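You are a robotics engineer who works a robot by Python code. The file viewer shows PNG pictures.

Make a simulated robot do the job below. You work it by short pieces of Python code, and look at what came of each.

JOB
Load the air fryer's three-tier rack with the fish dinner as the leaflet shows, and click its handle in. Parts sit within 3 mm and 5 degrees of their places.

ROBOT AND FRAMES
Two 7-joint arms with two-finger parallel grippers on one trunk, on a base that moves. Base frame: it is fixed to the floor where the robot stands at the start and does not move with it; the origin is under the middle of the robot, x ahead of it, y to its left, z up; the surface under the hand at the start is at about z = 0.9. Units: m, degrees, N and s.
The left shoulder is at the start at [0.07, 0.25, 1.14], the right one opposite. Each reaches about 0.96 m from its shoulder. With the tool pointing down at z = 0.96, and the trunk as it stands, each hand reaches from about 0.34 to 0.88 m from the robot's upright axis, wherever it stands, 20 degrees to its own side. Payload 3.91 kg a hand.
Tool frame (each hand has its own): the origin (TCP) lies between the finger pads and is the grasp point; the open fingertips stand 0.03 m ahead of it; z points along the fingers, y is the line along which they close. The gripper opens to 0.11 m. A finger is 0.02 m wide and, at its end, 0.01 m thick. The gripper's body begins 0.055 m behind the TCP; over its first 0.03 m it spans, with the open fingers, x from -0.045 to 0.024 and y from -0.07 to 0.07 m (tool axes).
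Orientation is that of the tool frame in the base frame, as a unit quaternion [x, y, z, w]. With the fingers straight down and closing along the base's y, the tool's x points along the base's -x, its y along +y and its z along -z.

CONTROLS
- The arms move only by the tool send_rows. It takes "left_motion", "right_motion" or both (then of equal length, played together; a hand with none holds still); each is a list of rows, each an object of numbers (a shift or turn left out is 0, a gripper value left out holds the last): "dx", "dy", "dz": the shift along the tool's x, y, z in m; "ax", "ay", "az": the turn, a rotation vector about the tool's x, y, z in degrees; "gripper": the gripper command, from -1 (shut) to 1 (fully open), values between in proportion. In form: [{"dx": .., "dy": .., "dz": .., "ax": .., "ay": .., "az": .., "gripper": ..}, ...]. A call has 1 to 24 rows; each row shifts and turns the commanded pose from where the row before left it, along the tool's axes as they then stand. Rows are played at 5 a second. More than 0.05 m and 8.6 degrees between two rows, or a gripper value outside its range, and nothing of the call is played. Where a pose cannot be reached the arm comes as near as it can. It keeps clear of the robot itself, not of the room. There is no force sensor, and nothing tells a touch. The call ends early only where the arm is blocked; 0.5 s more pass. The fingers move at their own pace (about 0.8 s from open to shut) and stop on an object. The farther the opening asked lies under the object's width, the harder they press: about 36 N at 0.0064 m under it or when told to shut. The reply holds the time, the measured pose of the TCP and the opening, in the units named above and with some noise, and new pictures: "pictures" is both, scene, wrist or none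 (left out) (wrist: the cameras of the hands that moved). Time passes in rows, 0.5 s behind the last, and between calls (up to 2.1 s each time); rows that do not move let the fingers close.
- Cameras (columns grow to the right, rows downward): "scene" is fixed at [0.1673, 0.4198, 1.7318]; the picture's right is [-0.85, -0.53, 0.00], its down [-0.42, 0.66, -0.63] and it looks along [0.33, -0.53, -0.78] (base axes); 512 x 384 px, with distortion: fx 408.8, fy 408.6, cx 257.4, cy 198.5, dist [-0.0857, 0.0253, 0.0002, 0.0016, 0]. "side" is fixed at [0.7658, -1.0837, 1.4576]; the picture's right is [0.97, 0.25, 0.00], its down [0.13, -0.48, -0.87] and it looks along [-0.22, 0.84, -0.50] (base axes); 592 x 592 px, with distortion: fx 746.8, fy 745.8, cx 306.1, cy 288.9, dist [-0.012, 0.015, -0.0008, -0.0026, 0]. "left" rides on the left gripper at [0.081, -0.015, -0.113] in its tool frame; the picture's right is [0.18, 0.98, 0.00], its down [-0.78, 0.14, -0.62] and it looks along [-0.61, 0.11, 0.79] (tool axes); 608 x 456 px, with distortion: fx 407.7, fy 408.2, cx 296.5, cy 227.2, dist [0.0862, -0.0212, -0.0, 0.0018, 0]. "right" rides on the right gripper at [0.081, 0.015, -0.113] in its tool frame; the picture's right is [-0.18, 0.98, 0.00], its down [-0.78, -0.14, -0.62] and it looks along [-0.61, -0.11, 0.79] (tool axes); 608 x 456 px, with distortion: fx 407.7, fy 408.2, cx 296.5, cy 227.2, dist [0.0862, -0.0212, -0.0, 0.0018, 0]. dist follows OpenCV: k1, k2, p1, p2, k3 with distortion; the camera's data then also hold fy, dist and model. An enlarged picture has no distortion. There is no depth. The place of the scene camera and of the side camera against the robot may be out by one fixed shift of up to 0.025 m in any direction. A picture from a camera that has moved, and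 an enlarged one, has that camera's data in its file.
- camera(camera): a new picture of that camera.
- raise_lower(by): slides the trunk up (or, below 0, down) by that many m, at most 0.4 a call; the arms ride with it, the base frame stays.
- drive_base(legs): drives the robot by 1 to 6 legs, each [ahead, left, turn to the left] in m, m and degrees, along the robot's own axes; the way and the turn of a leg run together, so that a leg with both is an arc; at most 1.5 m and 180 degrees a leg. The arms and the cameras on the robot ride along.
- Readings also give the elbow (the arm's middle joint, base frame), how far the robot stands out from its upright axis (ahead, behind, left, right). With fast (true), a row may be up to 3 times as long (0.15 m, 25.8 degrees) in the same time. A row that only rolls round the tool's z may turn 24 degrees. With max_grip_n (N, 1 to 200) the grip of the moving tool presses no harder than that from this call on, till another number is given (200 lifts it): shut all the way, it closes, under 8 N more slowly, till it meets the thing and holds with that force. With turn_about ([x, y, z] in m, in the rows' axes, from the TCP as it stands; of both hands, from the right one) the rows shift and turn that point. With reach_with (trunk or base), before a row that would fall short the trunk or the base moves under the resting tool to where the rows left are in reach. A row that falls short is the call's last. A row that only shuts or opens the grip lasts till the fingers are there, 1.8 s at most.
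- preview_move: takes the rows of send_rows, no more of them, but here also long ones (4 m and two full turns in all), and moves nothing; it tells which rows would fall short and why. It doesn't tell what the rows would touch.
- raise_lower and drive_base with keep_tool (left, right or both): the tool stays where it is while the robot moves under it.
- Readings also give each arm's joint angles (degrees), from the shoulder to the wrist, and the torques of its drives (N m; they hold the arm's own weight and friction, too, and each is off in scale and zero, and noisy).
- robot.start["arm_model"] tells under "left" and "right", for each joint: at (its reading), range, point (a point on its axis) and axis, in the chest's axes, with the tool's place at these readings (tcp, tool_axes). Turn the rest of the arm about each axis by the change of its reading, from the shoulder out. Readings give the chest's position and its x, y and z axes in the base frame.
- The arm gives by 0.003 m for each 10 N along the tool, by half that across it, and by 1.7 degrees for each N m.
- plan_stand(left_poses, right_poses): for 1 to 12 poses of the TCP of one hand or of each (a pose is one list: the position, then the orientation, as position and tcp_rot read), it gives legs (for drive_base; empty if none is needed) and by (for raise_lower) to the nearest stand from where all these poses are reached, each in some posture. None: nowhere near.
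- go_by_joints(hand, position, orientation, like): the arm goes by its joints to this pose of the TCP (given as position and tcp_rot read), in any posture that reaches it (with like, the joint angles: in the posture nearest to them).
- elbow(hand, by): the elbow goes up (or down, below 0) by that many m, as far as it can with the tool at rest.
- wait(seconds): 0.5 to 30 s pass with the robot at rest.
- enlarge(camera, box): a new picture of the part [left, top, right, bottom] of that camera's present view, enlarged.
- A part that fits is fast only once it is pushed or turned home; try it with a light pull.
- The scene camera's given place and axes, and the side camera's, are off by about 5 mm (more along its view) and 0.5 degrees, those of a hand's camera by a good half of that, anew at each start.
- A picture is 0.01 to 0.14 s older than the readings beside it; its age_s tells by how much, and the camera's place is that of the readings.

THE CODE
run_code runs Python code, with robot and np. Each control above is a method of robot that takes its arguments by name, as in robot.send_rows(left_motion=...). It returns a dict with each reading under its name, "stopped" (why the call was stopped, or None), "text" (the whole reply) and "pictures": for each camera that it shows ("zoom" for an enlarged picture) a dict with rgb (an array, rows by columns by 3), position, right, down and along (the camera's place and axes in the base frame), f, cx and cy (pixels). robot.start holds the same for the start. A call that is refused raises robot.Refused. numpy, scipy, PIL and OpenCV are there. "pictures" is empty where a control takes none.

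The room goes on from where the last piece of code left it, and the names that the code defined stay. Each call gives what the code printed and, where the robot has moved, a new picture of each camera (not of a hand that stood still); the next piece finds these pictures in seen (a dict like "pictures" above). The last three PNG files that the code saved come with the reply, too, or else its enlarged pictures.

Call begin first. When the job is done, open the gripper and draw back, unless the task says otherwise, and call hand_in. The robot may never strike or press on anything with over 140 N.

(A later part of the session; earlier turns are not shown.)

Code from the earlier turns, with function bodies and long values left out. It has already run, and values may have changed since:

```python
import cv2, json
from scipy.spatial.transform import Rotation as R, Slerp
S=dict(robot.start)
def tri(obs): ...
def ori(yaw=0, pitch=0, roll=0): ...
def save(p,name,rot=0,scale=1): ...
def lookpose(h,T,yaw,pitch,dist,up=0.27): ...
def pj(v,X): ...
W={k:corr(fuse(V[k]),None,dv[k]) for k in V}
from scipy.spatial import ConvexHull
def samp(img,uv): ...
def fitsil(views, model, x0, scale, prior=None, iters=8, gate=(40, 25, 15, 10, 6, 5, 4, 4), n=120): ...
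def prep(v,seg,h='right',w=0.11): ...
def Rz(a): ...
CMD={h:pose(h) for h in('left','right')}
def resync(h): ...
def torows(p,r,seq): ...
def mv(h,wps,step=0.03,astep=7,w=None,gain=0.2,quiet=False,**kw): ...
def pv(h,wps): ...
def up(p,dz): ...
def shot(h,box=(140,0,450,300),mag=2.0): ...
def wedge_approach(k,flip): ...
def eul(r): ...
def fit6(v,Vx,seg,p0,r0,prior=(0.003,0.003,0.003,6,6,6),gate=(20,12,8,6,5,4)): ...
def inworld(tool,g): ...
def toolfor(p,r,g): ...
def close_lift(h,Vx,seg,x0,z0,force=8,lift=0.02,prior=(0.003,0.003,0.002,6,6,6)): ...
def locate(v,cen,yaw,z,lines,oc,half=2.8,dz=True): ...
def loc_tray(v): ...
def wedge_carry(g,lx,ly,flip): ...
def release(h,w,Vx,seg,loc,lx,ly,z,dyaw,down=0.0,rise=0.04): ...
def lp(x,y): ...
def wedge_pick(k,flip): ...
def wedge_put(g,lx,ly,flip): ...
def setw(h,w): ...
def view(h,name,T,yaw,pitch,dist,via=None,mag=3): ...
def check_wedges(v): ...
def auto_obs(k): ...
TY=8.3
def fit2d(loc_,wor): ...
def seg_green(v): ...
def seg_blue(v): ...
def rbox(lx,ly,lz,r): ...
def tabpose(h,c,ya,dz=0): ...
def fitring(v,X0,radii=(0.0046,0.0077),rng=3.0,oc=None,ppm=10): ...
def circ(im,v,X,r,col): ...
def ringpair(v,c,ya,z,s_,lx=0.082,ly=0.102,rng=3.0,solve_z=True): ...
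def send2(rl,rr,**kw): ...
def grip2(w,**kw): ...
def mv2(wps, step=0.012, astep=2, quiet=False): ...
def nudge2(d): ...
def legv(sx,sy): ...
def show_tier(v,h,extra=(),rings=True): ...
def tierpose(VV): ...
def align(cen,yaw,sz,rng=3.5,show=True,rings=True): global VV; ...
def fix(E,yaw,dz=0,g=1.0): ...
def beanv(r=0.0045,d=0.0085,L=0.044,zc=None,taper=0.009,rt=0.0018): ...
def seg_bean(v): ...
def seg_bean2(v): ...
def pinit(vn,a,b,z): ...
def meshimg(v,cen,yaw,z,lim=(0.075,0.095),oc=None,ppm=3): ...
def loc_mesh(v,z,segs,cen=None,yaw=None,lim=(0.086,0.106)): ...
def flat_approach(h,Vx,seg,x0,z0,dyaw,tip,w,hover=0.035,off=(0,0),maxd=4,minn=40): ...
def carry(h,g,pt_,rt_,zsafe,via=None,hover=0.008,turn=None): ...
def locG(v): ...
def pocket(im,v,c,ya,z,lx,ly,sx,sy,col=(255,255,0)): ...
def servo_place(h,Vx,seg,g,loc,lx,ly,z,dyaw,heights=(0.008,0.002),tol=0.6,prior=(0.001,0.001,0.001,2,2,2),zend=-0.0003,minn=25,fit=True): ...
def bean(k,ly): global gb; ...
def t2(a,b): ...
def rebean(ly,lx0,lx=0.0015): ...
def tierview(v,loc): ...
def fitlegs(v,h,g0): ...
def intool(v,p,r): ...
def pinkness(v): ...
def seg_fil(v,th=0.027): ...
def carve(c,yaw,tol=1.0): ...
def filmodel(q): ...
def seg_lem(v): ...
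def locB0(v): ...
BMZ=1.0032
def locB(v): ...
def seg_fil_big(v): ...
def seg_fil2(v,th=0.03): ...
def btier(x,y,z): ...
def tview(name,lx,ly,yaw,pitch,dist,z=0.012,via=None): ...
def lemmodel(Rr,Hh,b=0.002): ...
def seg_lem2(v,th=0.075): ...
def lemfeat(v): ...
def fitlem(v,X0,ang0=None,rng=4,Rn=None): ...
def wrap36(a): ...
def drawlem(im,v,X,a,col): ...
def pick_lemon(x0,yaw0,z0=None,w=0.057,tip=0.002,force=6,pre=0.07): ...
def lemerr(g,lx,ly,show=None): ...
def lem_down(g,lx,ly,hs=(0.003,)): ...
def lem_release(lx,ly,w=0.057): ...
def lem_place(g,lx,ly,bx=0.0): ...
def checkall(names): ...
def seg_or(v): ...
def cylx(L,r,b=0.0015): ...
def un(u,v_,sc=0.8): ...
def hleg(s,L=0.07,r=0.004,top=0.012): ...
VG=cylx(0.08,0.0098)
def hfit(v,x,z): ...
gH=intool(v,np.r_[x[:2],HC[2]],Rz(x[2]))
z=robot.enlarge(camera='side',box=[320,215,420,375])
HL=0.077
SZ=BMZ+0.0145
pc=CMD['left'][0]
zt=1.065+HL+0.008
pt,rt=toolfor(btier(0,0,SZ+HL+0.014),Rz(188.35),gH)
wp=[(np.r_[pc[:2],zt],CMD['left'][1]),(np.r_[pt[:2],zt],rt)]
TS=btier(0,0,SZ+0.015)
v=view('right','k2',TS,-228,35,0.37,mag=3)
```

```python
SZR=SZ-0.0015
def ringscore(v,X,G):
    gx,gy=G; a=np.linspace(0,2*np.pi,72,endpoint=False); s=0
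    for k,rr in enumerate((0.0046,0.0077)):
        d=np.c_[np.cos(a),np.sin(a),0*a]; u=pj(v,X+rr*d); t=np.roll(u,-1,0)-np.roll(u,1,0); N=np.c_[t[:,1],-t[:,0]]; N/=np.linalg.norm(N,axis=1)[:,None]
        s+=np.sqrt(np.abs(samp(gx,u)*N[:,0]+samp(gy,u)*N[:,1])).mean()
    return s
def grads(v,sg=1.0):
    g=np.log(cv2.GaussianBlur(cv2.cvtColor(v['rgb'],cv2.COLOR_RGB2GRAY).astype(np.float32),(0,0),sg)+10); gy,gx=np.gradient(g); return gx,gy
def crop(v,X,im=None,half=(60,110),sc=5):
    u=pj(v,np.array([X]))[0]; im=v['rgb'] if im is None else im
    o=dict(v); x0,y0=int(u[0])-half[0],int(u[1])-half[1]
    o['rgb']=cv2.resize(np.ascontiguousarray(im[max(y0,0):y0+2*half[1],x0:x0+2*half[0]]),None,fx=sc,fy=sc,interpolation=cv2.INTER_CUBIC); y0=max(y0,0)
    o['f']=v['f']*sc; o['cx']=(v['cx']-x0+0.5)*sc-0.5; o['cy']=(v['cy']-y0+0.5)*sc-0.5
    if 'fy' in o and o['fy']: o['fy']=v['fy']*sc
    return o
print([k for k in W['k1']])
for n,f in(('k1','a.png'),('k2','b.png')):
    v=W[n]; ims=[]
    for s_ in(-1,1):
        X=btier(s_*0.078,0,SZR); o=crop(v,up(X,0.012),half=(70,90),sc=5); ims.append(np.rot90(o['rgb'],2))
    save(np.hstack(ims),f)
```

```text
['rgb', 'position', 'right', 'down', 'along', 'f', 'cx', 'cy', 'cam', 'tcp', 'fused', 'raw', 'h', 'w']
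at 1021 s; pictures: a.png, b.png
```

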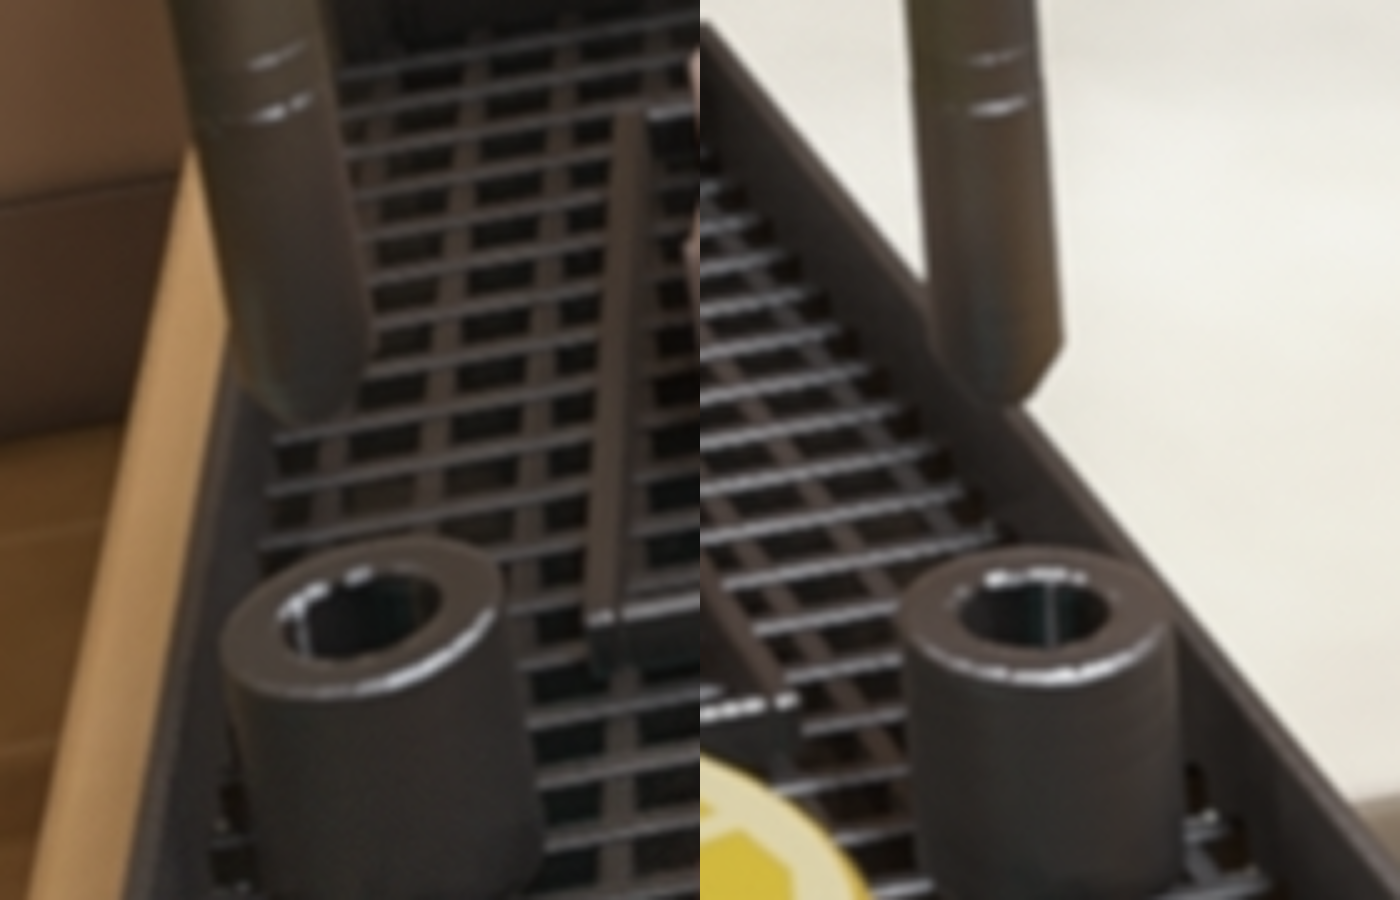

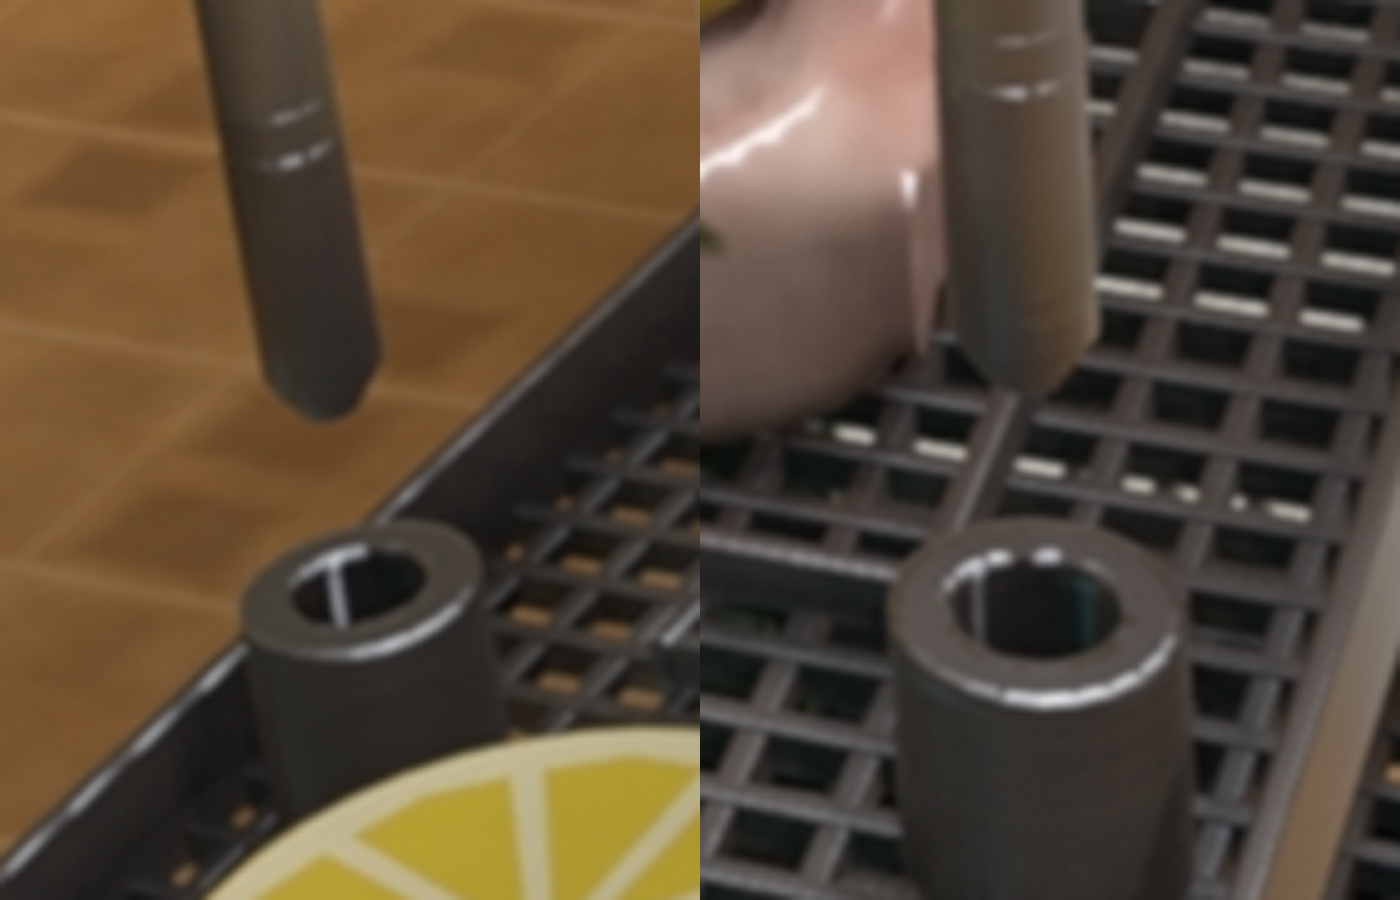

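```python
picks={('k1',-1):((361,615),(311,408)),('k1',1):((336,612),(302,388)),('k2',-1):((361,588),(328,405)),('k2',1):((336,610),(326,378))}
_a=np.linspace(0,2*np.pi,32,endpoint=False); _c=np.c_[np.cos(_a),np.sin(_a),0*_a]
LEG=np.vstack([0.002*_c,0.004*_c+[0,0,0.0035],0.004*_c+[0,0,0.045]])
def legscore(v,X,G,Rr=None):
    gx,gy=G; P3=(LEG if Rr is None else Rr.apply(LEG))+X; uv=pj(v,P3); hv=uv[ConvexHull(uv).vertices]; e=np.roll(hv,-1,0)-hv; l=np.linalg.norm(e,axis=1); L=np.r_[0,np.cumsum(l)]; t=(np.arange(240)+.5)/240*L[-1]
    k=np.clip(np.searchsorted(L,t)-1,0,len(hv)-1); P=hv[k]+e[k]*((t-L[k])/l[k])[:,None]; N=np.c_[e[k,1],-e[k,0]]/l[k,None]
    a,b=pj(v,np.array([X,up(X,0.045)])); u=((P-a)@(b-a))/((b-a)@(b-a)); ok=u<0.9
    return np.sqrt(np.abs(samp(gx,P[ok])*N[ok,0]+samp(gy,P[ok])*N[ok,1])).mean()
RES={}
for s_ in(-1,1):
    so=[];ti=[]
    for n in('k1','k2'):
        o=crop(W[n],up(btier(s_*0.078,0,SZR),0.012),half=(70,90),sc=5); a,b=picks[(n,s_)]
        so.append((o,(699-a[0],899-a[1]))); ti.append((o,(699-b[0],899-b[1])))
    Xs,r1=tri(so); Xt,r2=tri(ti); RES[s_]=(Xs,Xt)
    print(s_,'socket',np.round(Rz(-8.35).apply(Xs-btier(0,0,SZR))*1000,1),r1,'tip-socket',np.round(Rz(-8.35).apply(Xt-Xs)*1000,1),r2)
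v=shot('left'); c,ya,dz,li=locB(v); p,r=inworld(v['tool'],gH); print(li)
for s_ in(-1,1): print('left cam',s_,np.round(Rz(-ya).apply(p+r.apply([-s_*0.078,0,-HL])-np.r_[c,SZ+dz]-Rz(ya).apply([s_*0.078,0,0]))*1000,1))
```

```text
-1 socket [-78.8   0.1   1.2] [0.0001, 0.0001] tip-socket [-0.9  1.  12.8] [0.0001, 0.0001]
1 socket [76.8  0.6  1. ] [0.0, 0.0] tip-socket [-0.4  1.7 13.7] [0.0001, 0.0001]
(array([ 0.49,  0.06, -0.02,  0.17]), np.float64(0.26), 10983)
left cam -1 [-1.2  0.8 11.4]
left cam 1 [-1.2  1.6 12.2]
at 1021 s; pictures: scene, side, 3746_zoom.png, 3747_zoom.png, 3748_zoom.png
```

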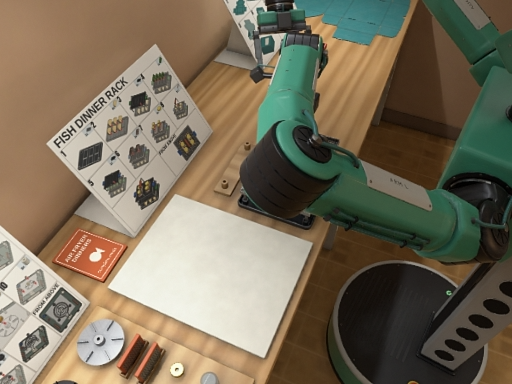

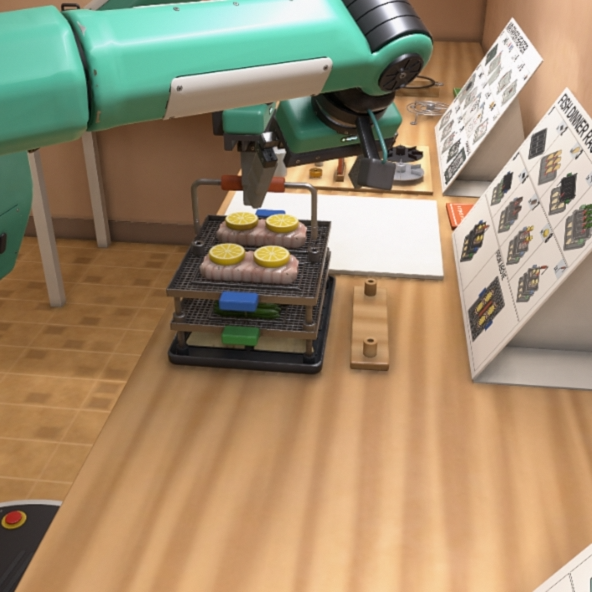

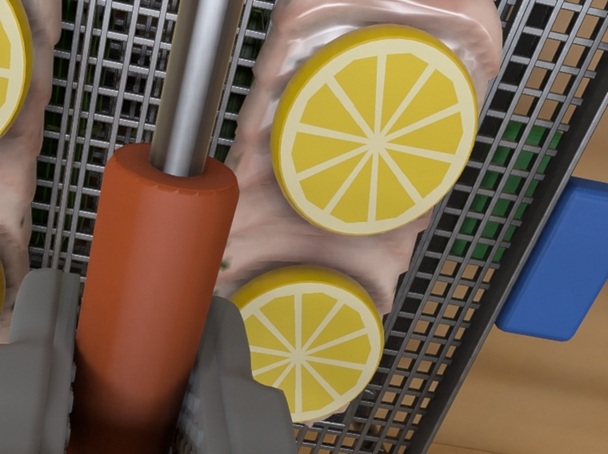

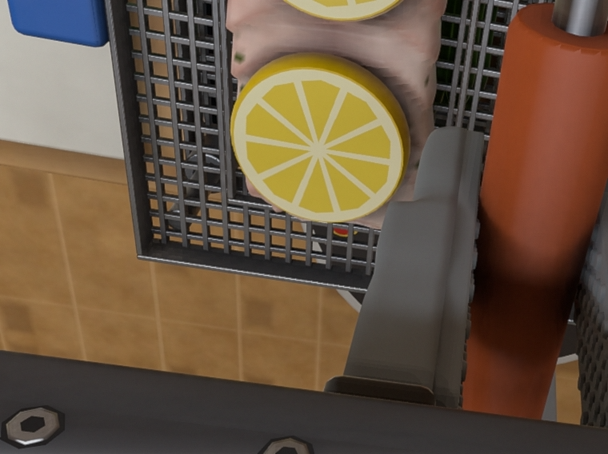

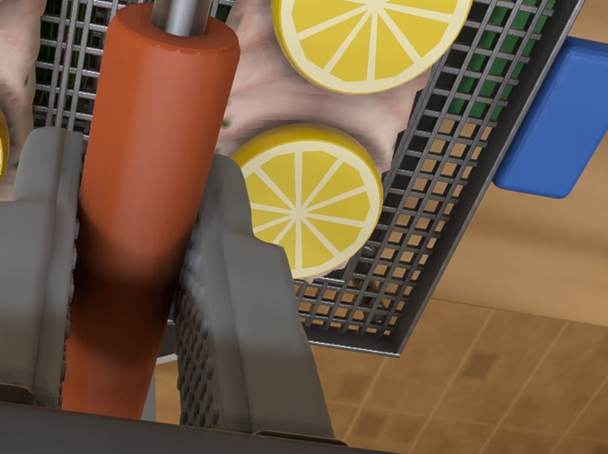

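```python
def herr(show=True,sc=4):
    v=shot('left'); c,ya,dz,li=locB(v); p,r=inworld(v['tool'],gH)
    e=[Rz(-ya).apply(p+r.apply([-s_*0.078,0,-HL])-np.r_[c,SZ+dz]-Rz(ya).apply([s_*0.078,0,0]))*1000+[0.4,0.1,1.4] for s_ in(-1,1)]
    er=np.degrees((Rz(-ya)*r*Rz(180)).as_rotvec())
    x,info=fitsil([prep(v,seg_or,'left',v['w'])],lambda x:r.apply(VG)+p+[x[0],x[1],x[2]],[0,0,0],[1e-3]*3,prior=[0.0003,0.001,0.003],gate=(12,8,6,5))
    print('tips',np.round(e[0],1),np.round(e[1],1),'rot',np.round(er,2),'loc',li[0],li[1],'inhand',np.round(x*1000,1),'arm err',np.round((v['tool'][0]-CMD['left'][0])*1000,1))
    if show:
        ims=[]
        for s_ in(-1,1):
            u=pj(W['k2'],np.array([up(RES[s_][0],0.008)]))[0]/3
            z=robot.enlarge(camera='right',box=[int(u[0])-40,int(u[1])-38,int(u[0])+40,int(u[1])+38])['pictures']['zoom']['rgb']; z=np.rot90(z,2)
            ims.append(np.uint8(255*(z/255.0)**0.7))
        globals()['HIM']=np.hstack(ims); save(HIM,'a.png',0,1.3)
    return np.array(e),er,ya,v
def hfix(e,er,ya,dz,g=0.7,gr=0.7):
    m=e.mean(0); pc,rc=CMD['left']; D=R.from_rotvec(Rz(ya).apply(-gr*er),degrees=True); off=np.array([0,0,-HL-0.008])
    d=Rz(ya).apply([-g*m[0]/1000,-g*m[1]/1000,dz])
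    mv('left',(pc+d+off-D.apply(off),D*rc),step=0.003,gain=0,quiet=True)
e,er,ya,v=herr(False)
hfix(e,er,ya,-0.005); e,er,ya,v=herr(False)
hfix(e,er,ya,(3.0-e[:,2].mean())/1000,g=0.6,gr=0.5); e,er,ya,v=herr()
```

```text
tips [-0.8  0.9 12.8] [-0.8  1.7 13.6] rot [ 0.07 -0.29  0.28] loc [ 0.49  0.07 -0.02  0.16] 0.26 inhand [0.1 0.1 0.2] arm err [-0.9  1.2 -1.6]
tips [0.7 0.2 7.8] [0.7 1.  8.7] rot [ 0.05 -0.31  0.31] loc [ 1.11 -0.38 -0.   -0.71] 0.27 inhand [-0.  -0.  -0.3] arm err [ 0.4  1.1 -2.4]
tips [-1.5 -0.7  3.5] [-1.5 -1.2  3. ] rot [-0.15  0.19 -0.2 ] loc [ 0.75  0.06 -0.03  0.37] 0.3 inhand [0.  0.1 0. ] arm err [-1.2  0.3 -1.2]
at 1025 s; pictures: scene, left, side, a.png
```

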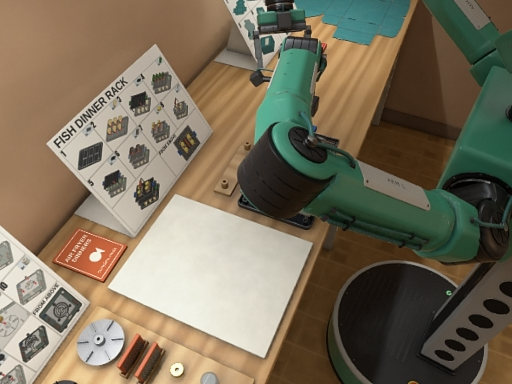

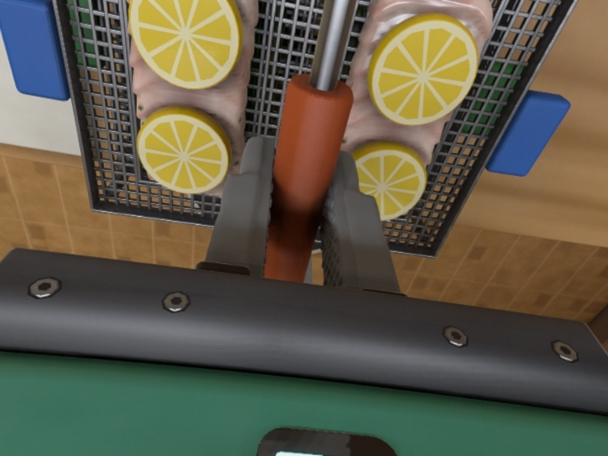

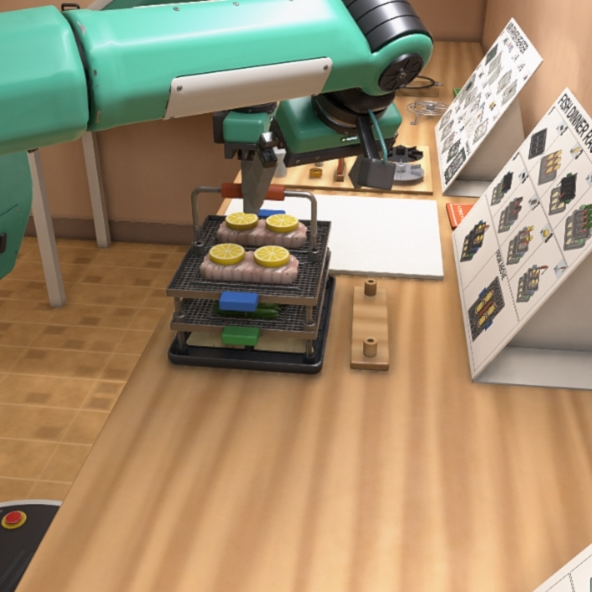

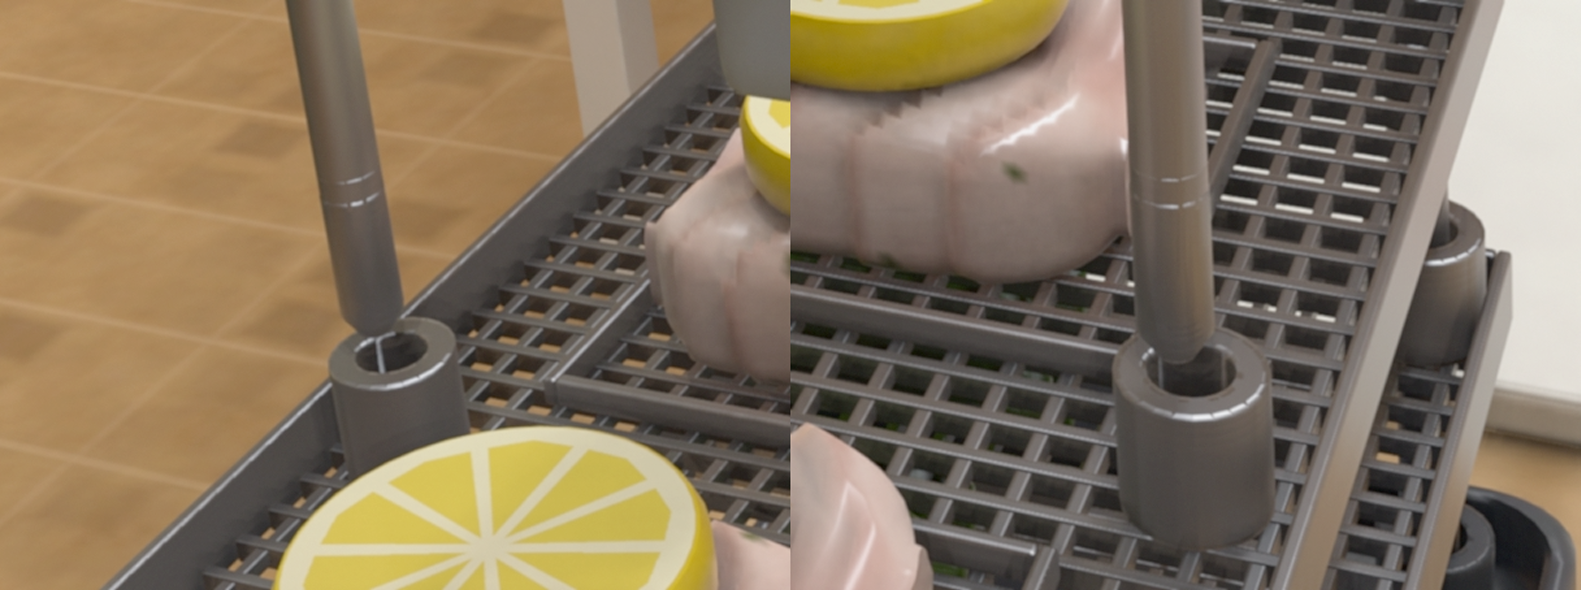

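```python
for k in range(4):
    hfix(e,er,ya,(1.0-e[:,2].mean())/1000*0.7,g=0.45,gr=0.0); e,er,ya,v=herr()
    if np.linalg.norm(e.mean(0)[:2])<0.6: break
```

```text
tips [-1.2 -0.9  2.3] [-1.2 -1.5  1.8] rot [-0.07  0.18 -0.22] loc [ 1.34  0.1  -0.04  0.2 ] 0.29 inhand [0.1 0.1 0.1] arm err [-0.8 -0.4 -1. ]
tips [-1.1 -0.9  2.3] [-1.1 -1.5  1.8] rot [-0.07  0.18 -0.22] loc [ 1.31  0.06 -0.04  0.19] 0.3 inhand [0.  0.1 0.1] arm err [-1.3 -1.  -0.2]
tips [0.  0.2 2. ] [ 0.  -0.4  1.3] rot [-0.13  0.27 -0.23] loc [ 0.   -0.08 -0.09  0.94] 0.28 inhand [-0.1 -0.  -0.2] arm err [-1.8 -0.6  0.9]
at 1028 s; pictures: scene, side, a.png
```

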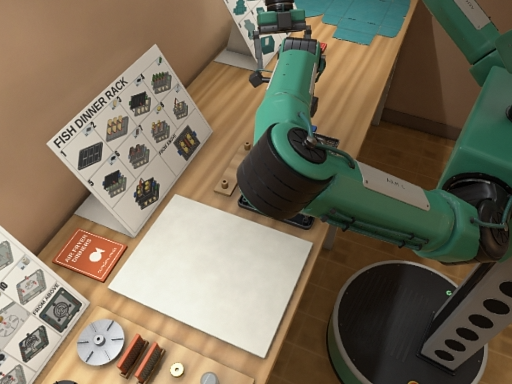

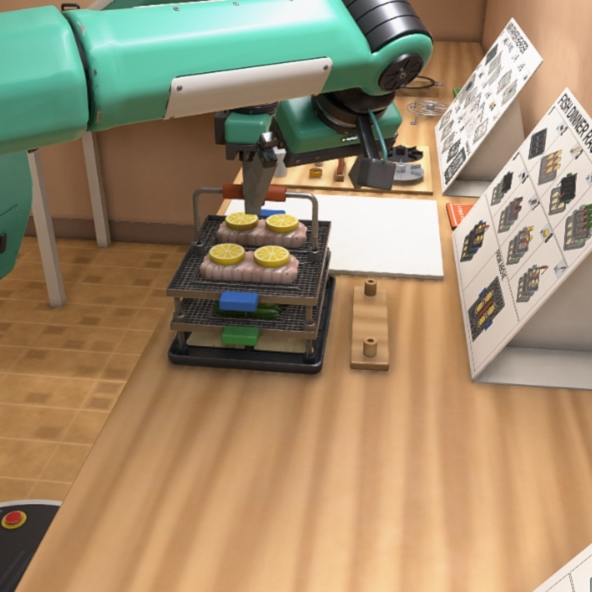

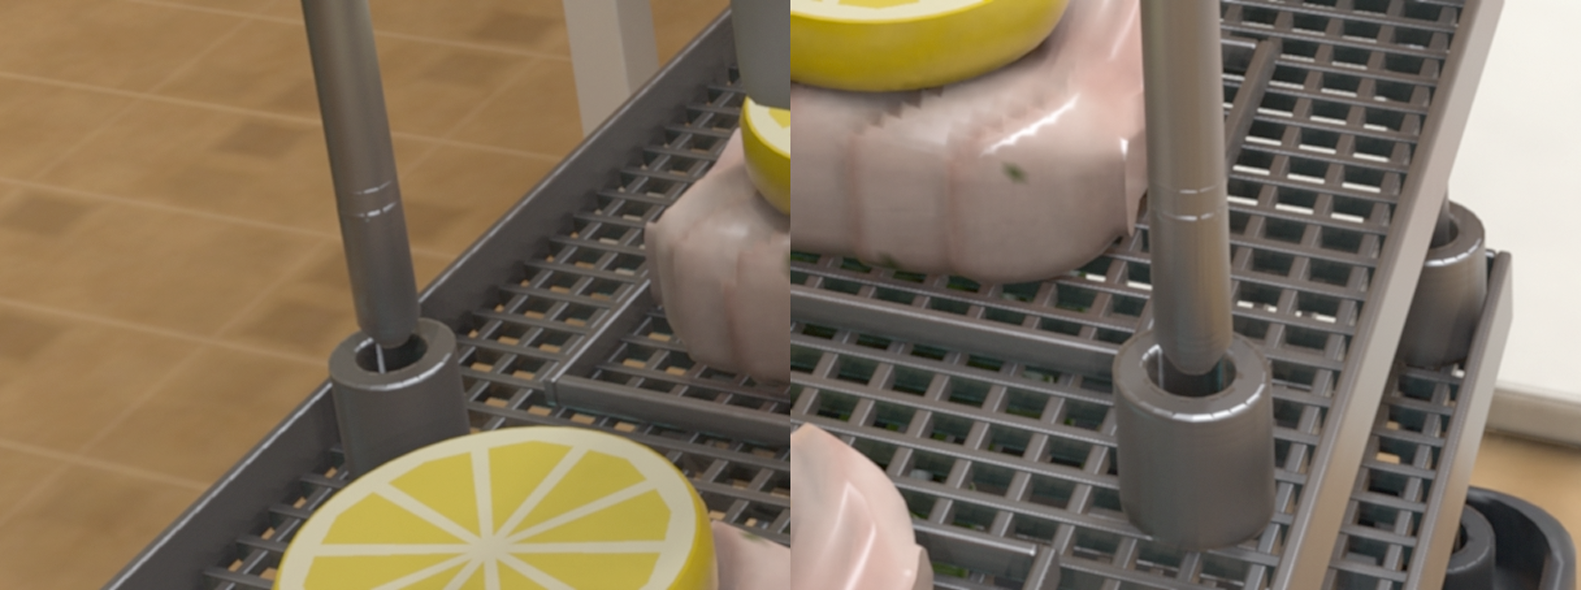

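```python
for dz,f in((-0.004,'b.png'),(-0.004,'c.png'),(-0.003,None)):
    mv('left',(up(CMD['left'][0],dz),None),step=0.002,gain=0,quiet=True); e,er,ya,v=herr()
    if f: save(HIM,f,0,1.0)
```

```text
tips [ 0.1  0.1 -2.7] [ 0.1 -0.4 -3.5] rot [-0.11  0.31 -0.19] loc [ 0.43 -0.12  0.06  0.11] 0.26 inhand [-0.  -0.  -0.3] arm err [-1.3 -0.6 -0.8]
tips [ 0.1  0.5 -7.3] [ 0.1 -0.1 -8.1] rot [-0.08  0.3  -0.21] loc [ 0.8  -0.64 -0.01  0.4 ] 0.24 inhand [0.1 0.1 0.4] arm err [-0.9 -0.8 -1. ]
tips [ 0.1  0.7 -9.7] [  0.1   0.5 -10.2] rot [-0.21  0.19 -0.07] loc [ 1.32 -0.28 -0.    0.59] 0.25 inhand [0.1 0.1 0.5] arm err [-0.7  0.3 -0.1]
at 1034 s; pictures: scene, left, side, b.png, c.png, a.png
```

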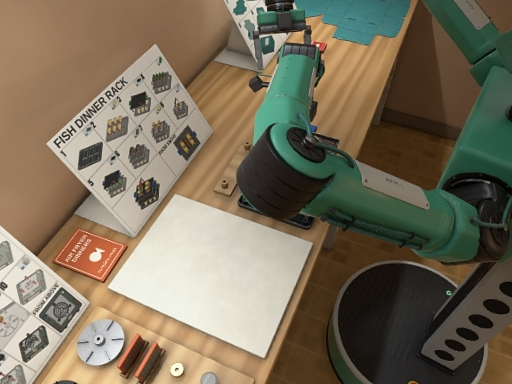

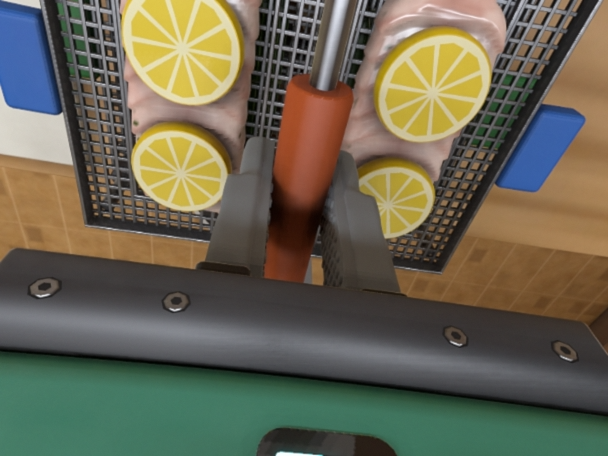

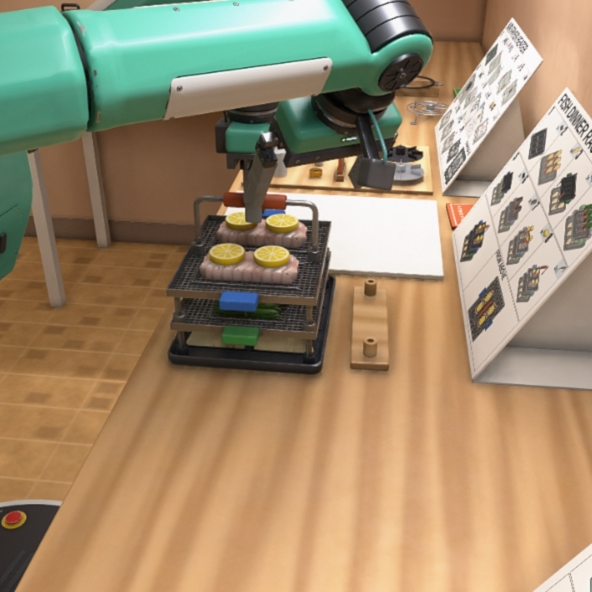

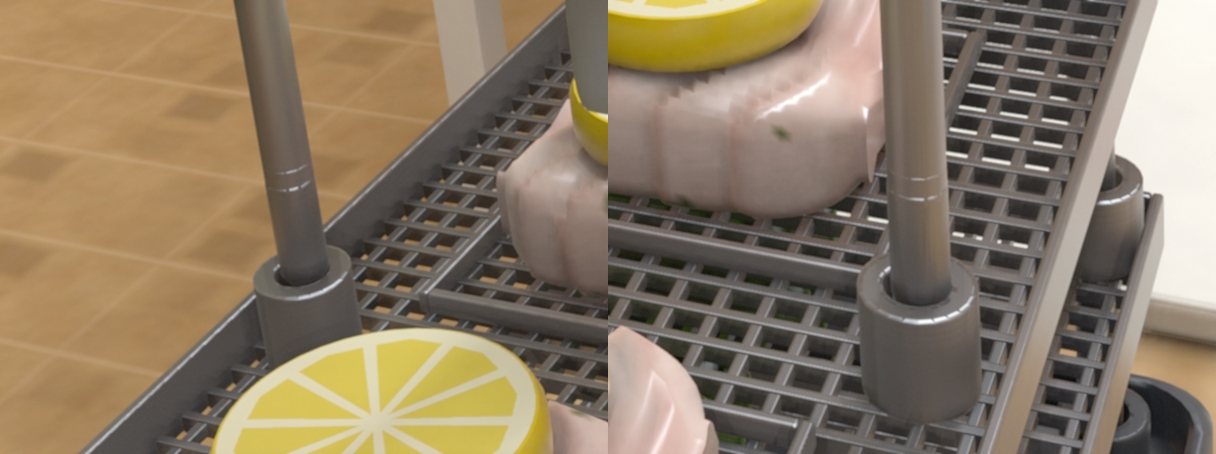

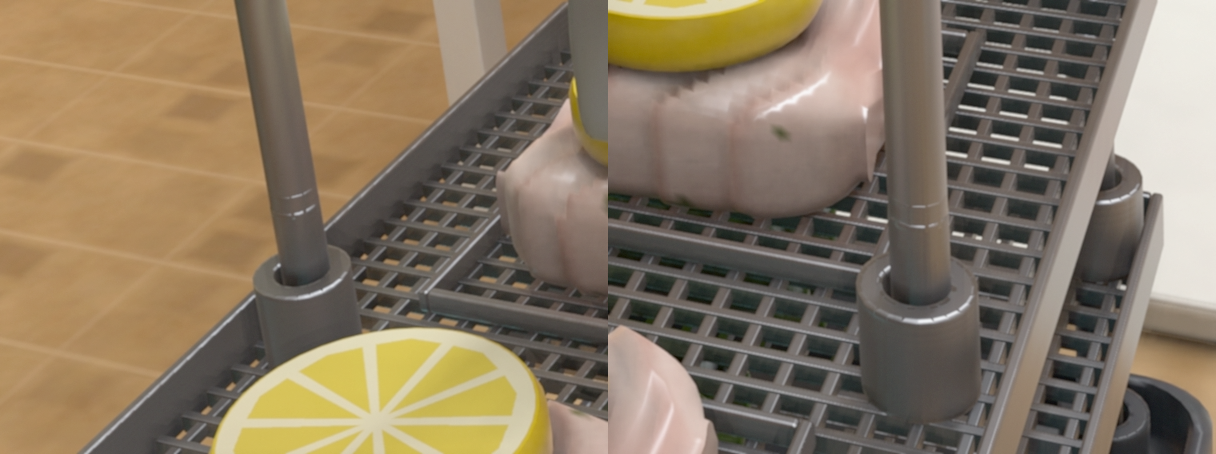

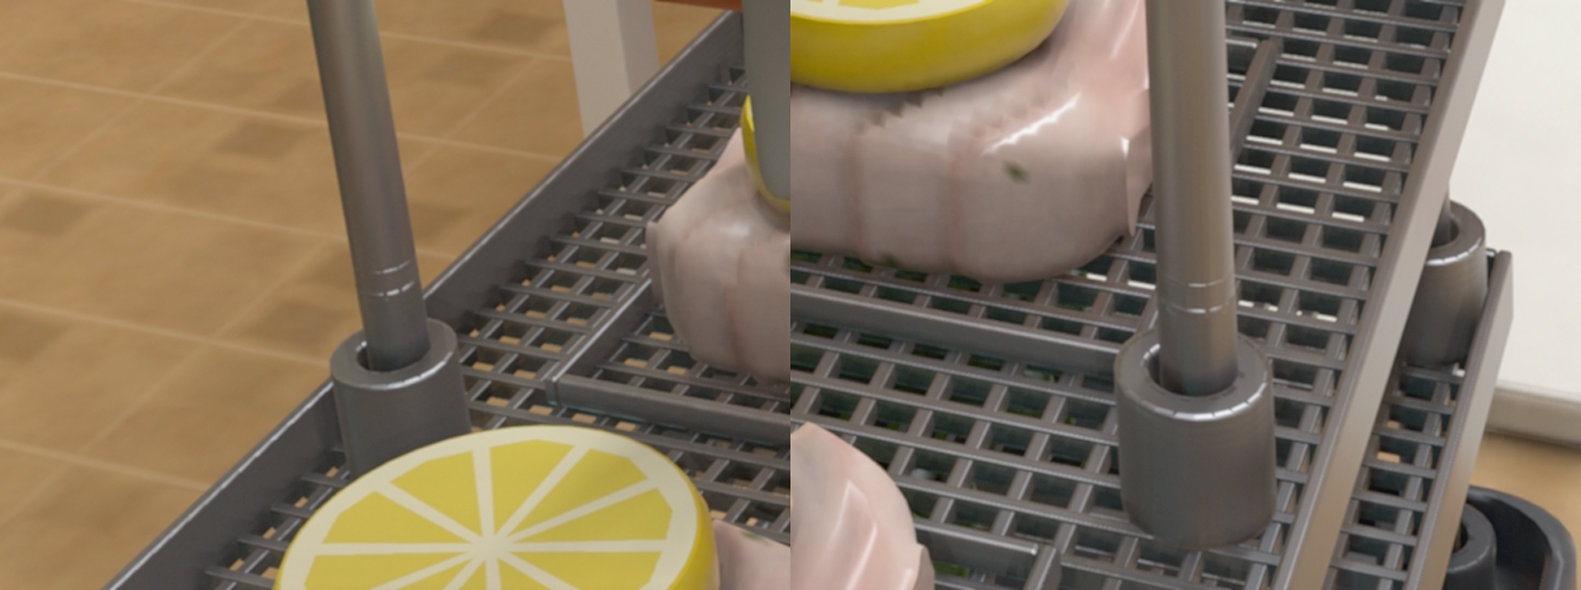

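```python
for d,f in(([-0.0002,-0.0004,-0.0025],'b.png'),([0,0,-0.0025],'c.png'),([0,0,-0.0025],None)):
    mv('left',(CMD['left'][0]+Rz(TY).apply(d),None),step=0.002,gain=0,quiet=True); e,er,ya,v=herr()
    if f: save(HIM,f,0,1.0)
```

```text
tips [ -0.2  -0.2 -11.7] [ -0.2  -0.6 -12.4] rot [-0.03  0.23 -0.13] loc [ 1.1  -0.05  0.04 -0.01] 0.26 inhand [ 0.  -0.  -0.1] arm err [-0.8 -0.4 -0.3]
tips [ -0.3  -0.4 -14.1] [ -0.3  -0.6 -14.8] rot [ 0.    0.25 -0.07] loc [ 1.06  0.35 -0.    0.69] 0.26 inhand [ 0.1  0.  -0. ] arm err [-1.  -0.2  0.5]
tips [ -0.5   0.3 -16.1] [ -0.5  -0.1 -16.2] rot [-0.04  0.04 -0.15] loc [ 1.49  0.11 -0.07  0.24] 0.26 inhand [0.2 0.1 0.5] arm err [-1.2  0.2  0.9]
at 1038 s; pictures: scene, left, side, b.png, c.png, a.png
```

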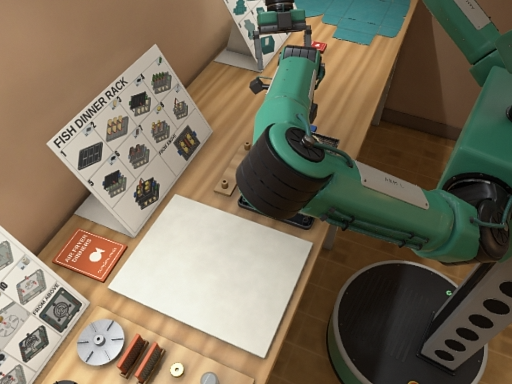

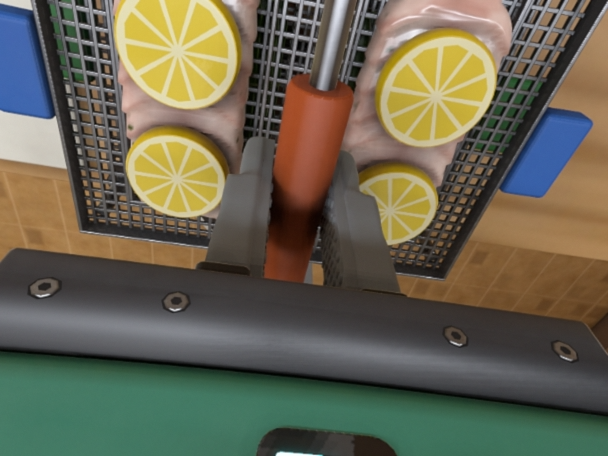

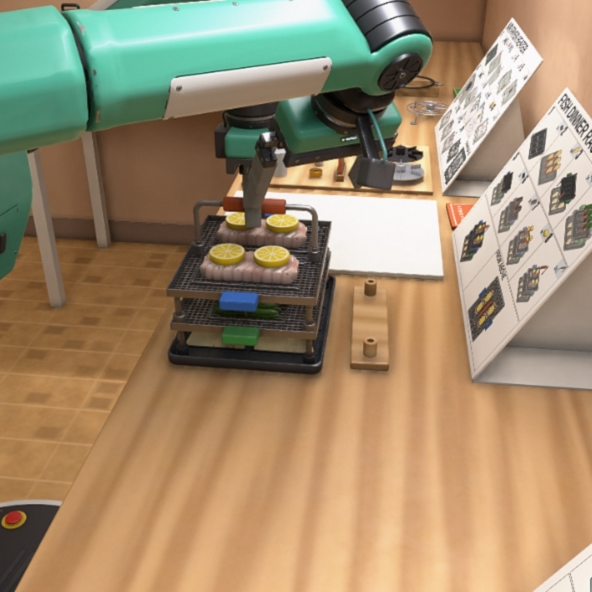

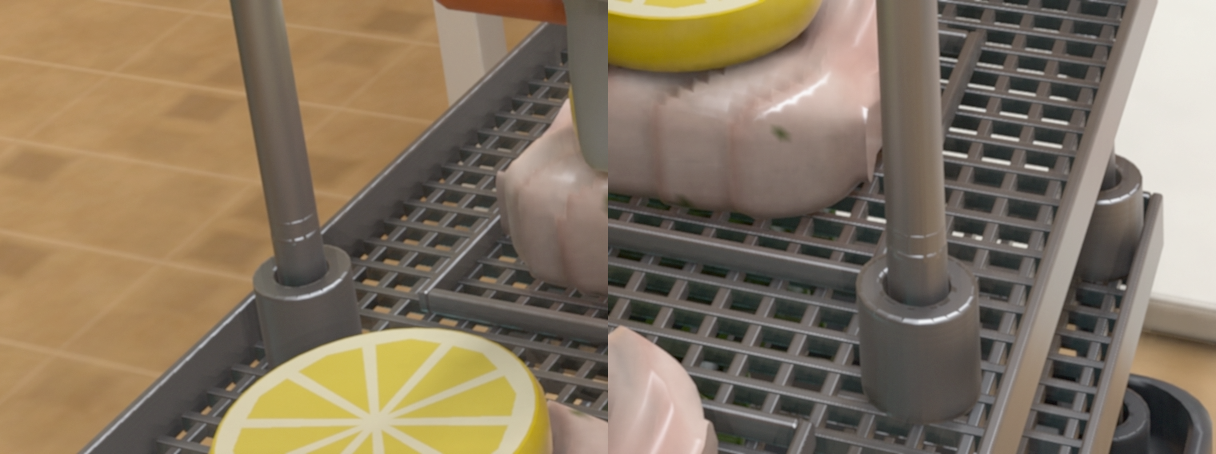

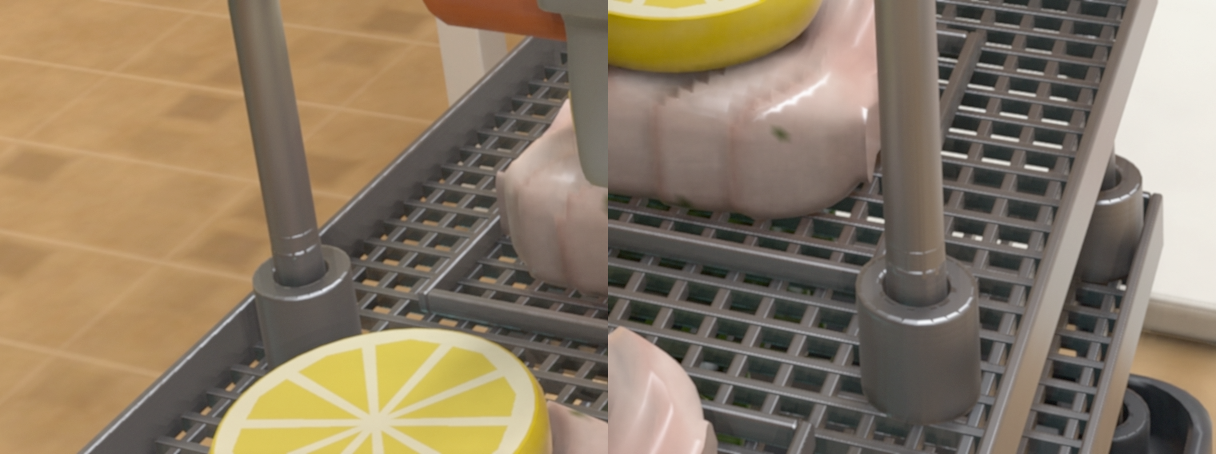

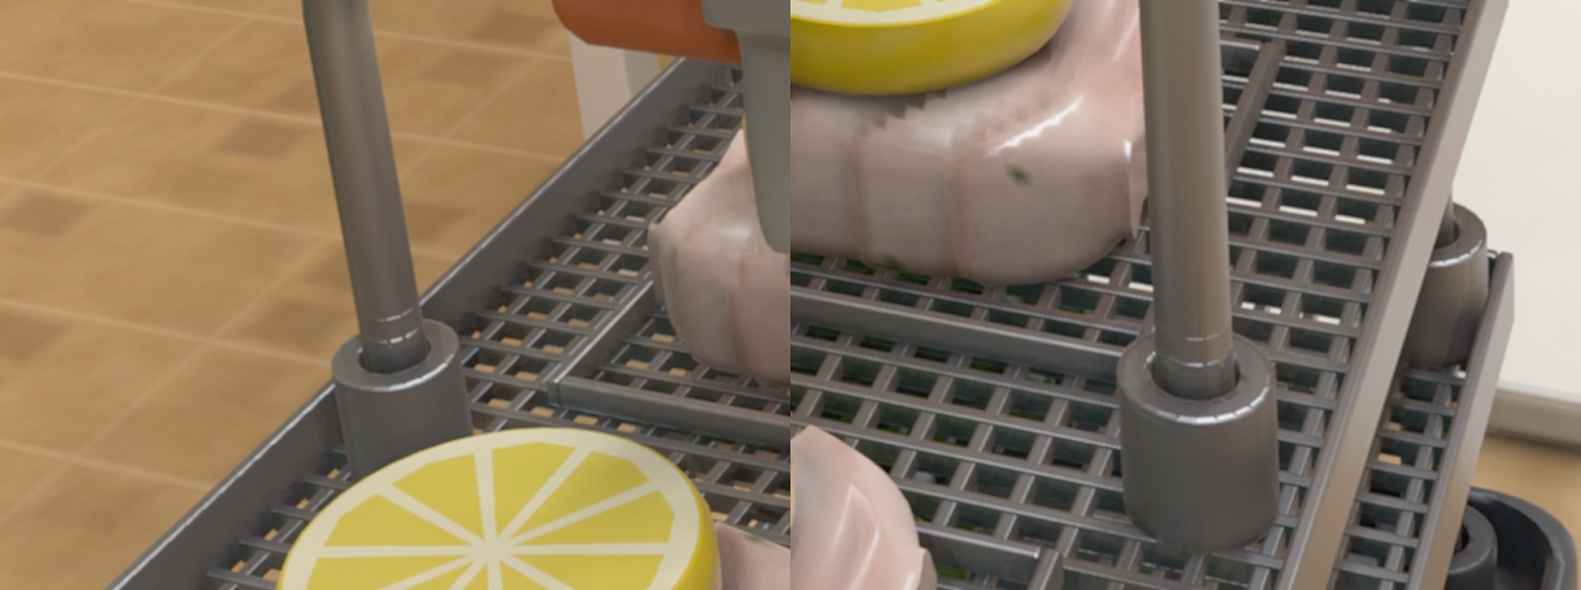

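```python
for d,f in(([0,0,-0.002],'b.png'),([0,0,-0.002],'c.png'),([0,0,-0.002],None)):
    mv('left',(CMD['left'][0]+Rz(TY).apply(d),None),step=0.002,gain=0,quiet=True); e,er,ya,v=herr()
    print({k:np.round(S[k],1) for k in S if 'left' in k and 'torq' in k})
    if f: save(HIM,f,0,1.0)
```

```text
tips [ -0.5   0.3 -16. ] [ -0.5  -0.1 -16.1] rot [-0.04  0.04 -0.15] loc [ 1.48  0.1  -0.06  0.22] 0.26 inhand [0.2 0.1 0.5] arm err [-1.2  0.2  2.9]
{'left_joint torques': array([14.1, -4. ,  8.4, -5. , -0.7,  0.1, -0.3])}
tips [ -0.5   0.3 -16. ] [ -0.5  -0.1 -16.2] rot [-0.04  0.04 -0.15] loc [ 1.55  0.03 -0.06  0.23] 0.26 inhand [0.2 0.1 0.5] arm err [-1.1  0.1  4.9]
{'left_joint torques': array([14. , -3.5,  6.8, -4.3, -0.7, -0.2, -0.2])}
!! large error [-1.0576  0.0136  6.9246] [-0.0292 -0.2506  0.0747] time_s: 1041.8
left_position: [0.4877, -0.2234, 1.0855]
left_tcp_rot: [0.997, 0.072, -0.001, 0.0]
left_gripper_width: 0.0186
left_joint angles: [129.4, 35.1, -115.7, 114.3, -61.1, 77.4, 76.9]
left_joint torques: [11.79, -4.17, 4.89, -2.48, -1.29, -0.13, -0.25]
left_elbow: [0.3372, 0.1056, 1.3476]
ri
tips [ -0.5   0.3 -16. ] [ -0.5  -0.1 -16.1] rot [-0.05  0.05 -0.15] loc [ 1.59 -0.01 -0.07  0.2 ] 0.26 inhand [0.2 0.1 0.6] arm err [-1.   0.1  6.9]
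{'left_joint torques': array([12.4, -4.3,  4.1, -3.9, -1.2, -0.4, -0.4])}
at 1042 s; pictures: scene, side, b.png, c.png, a.png
```

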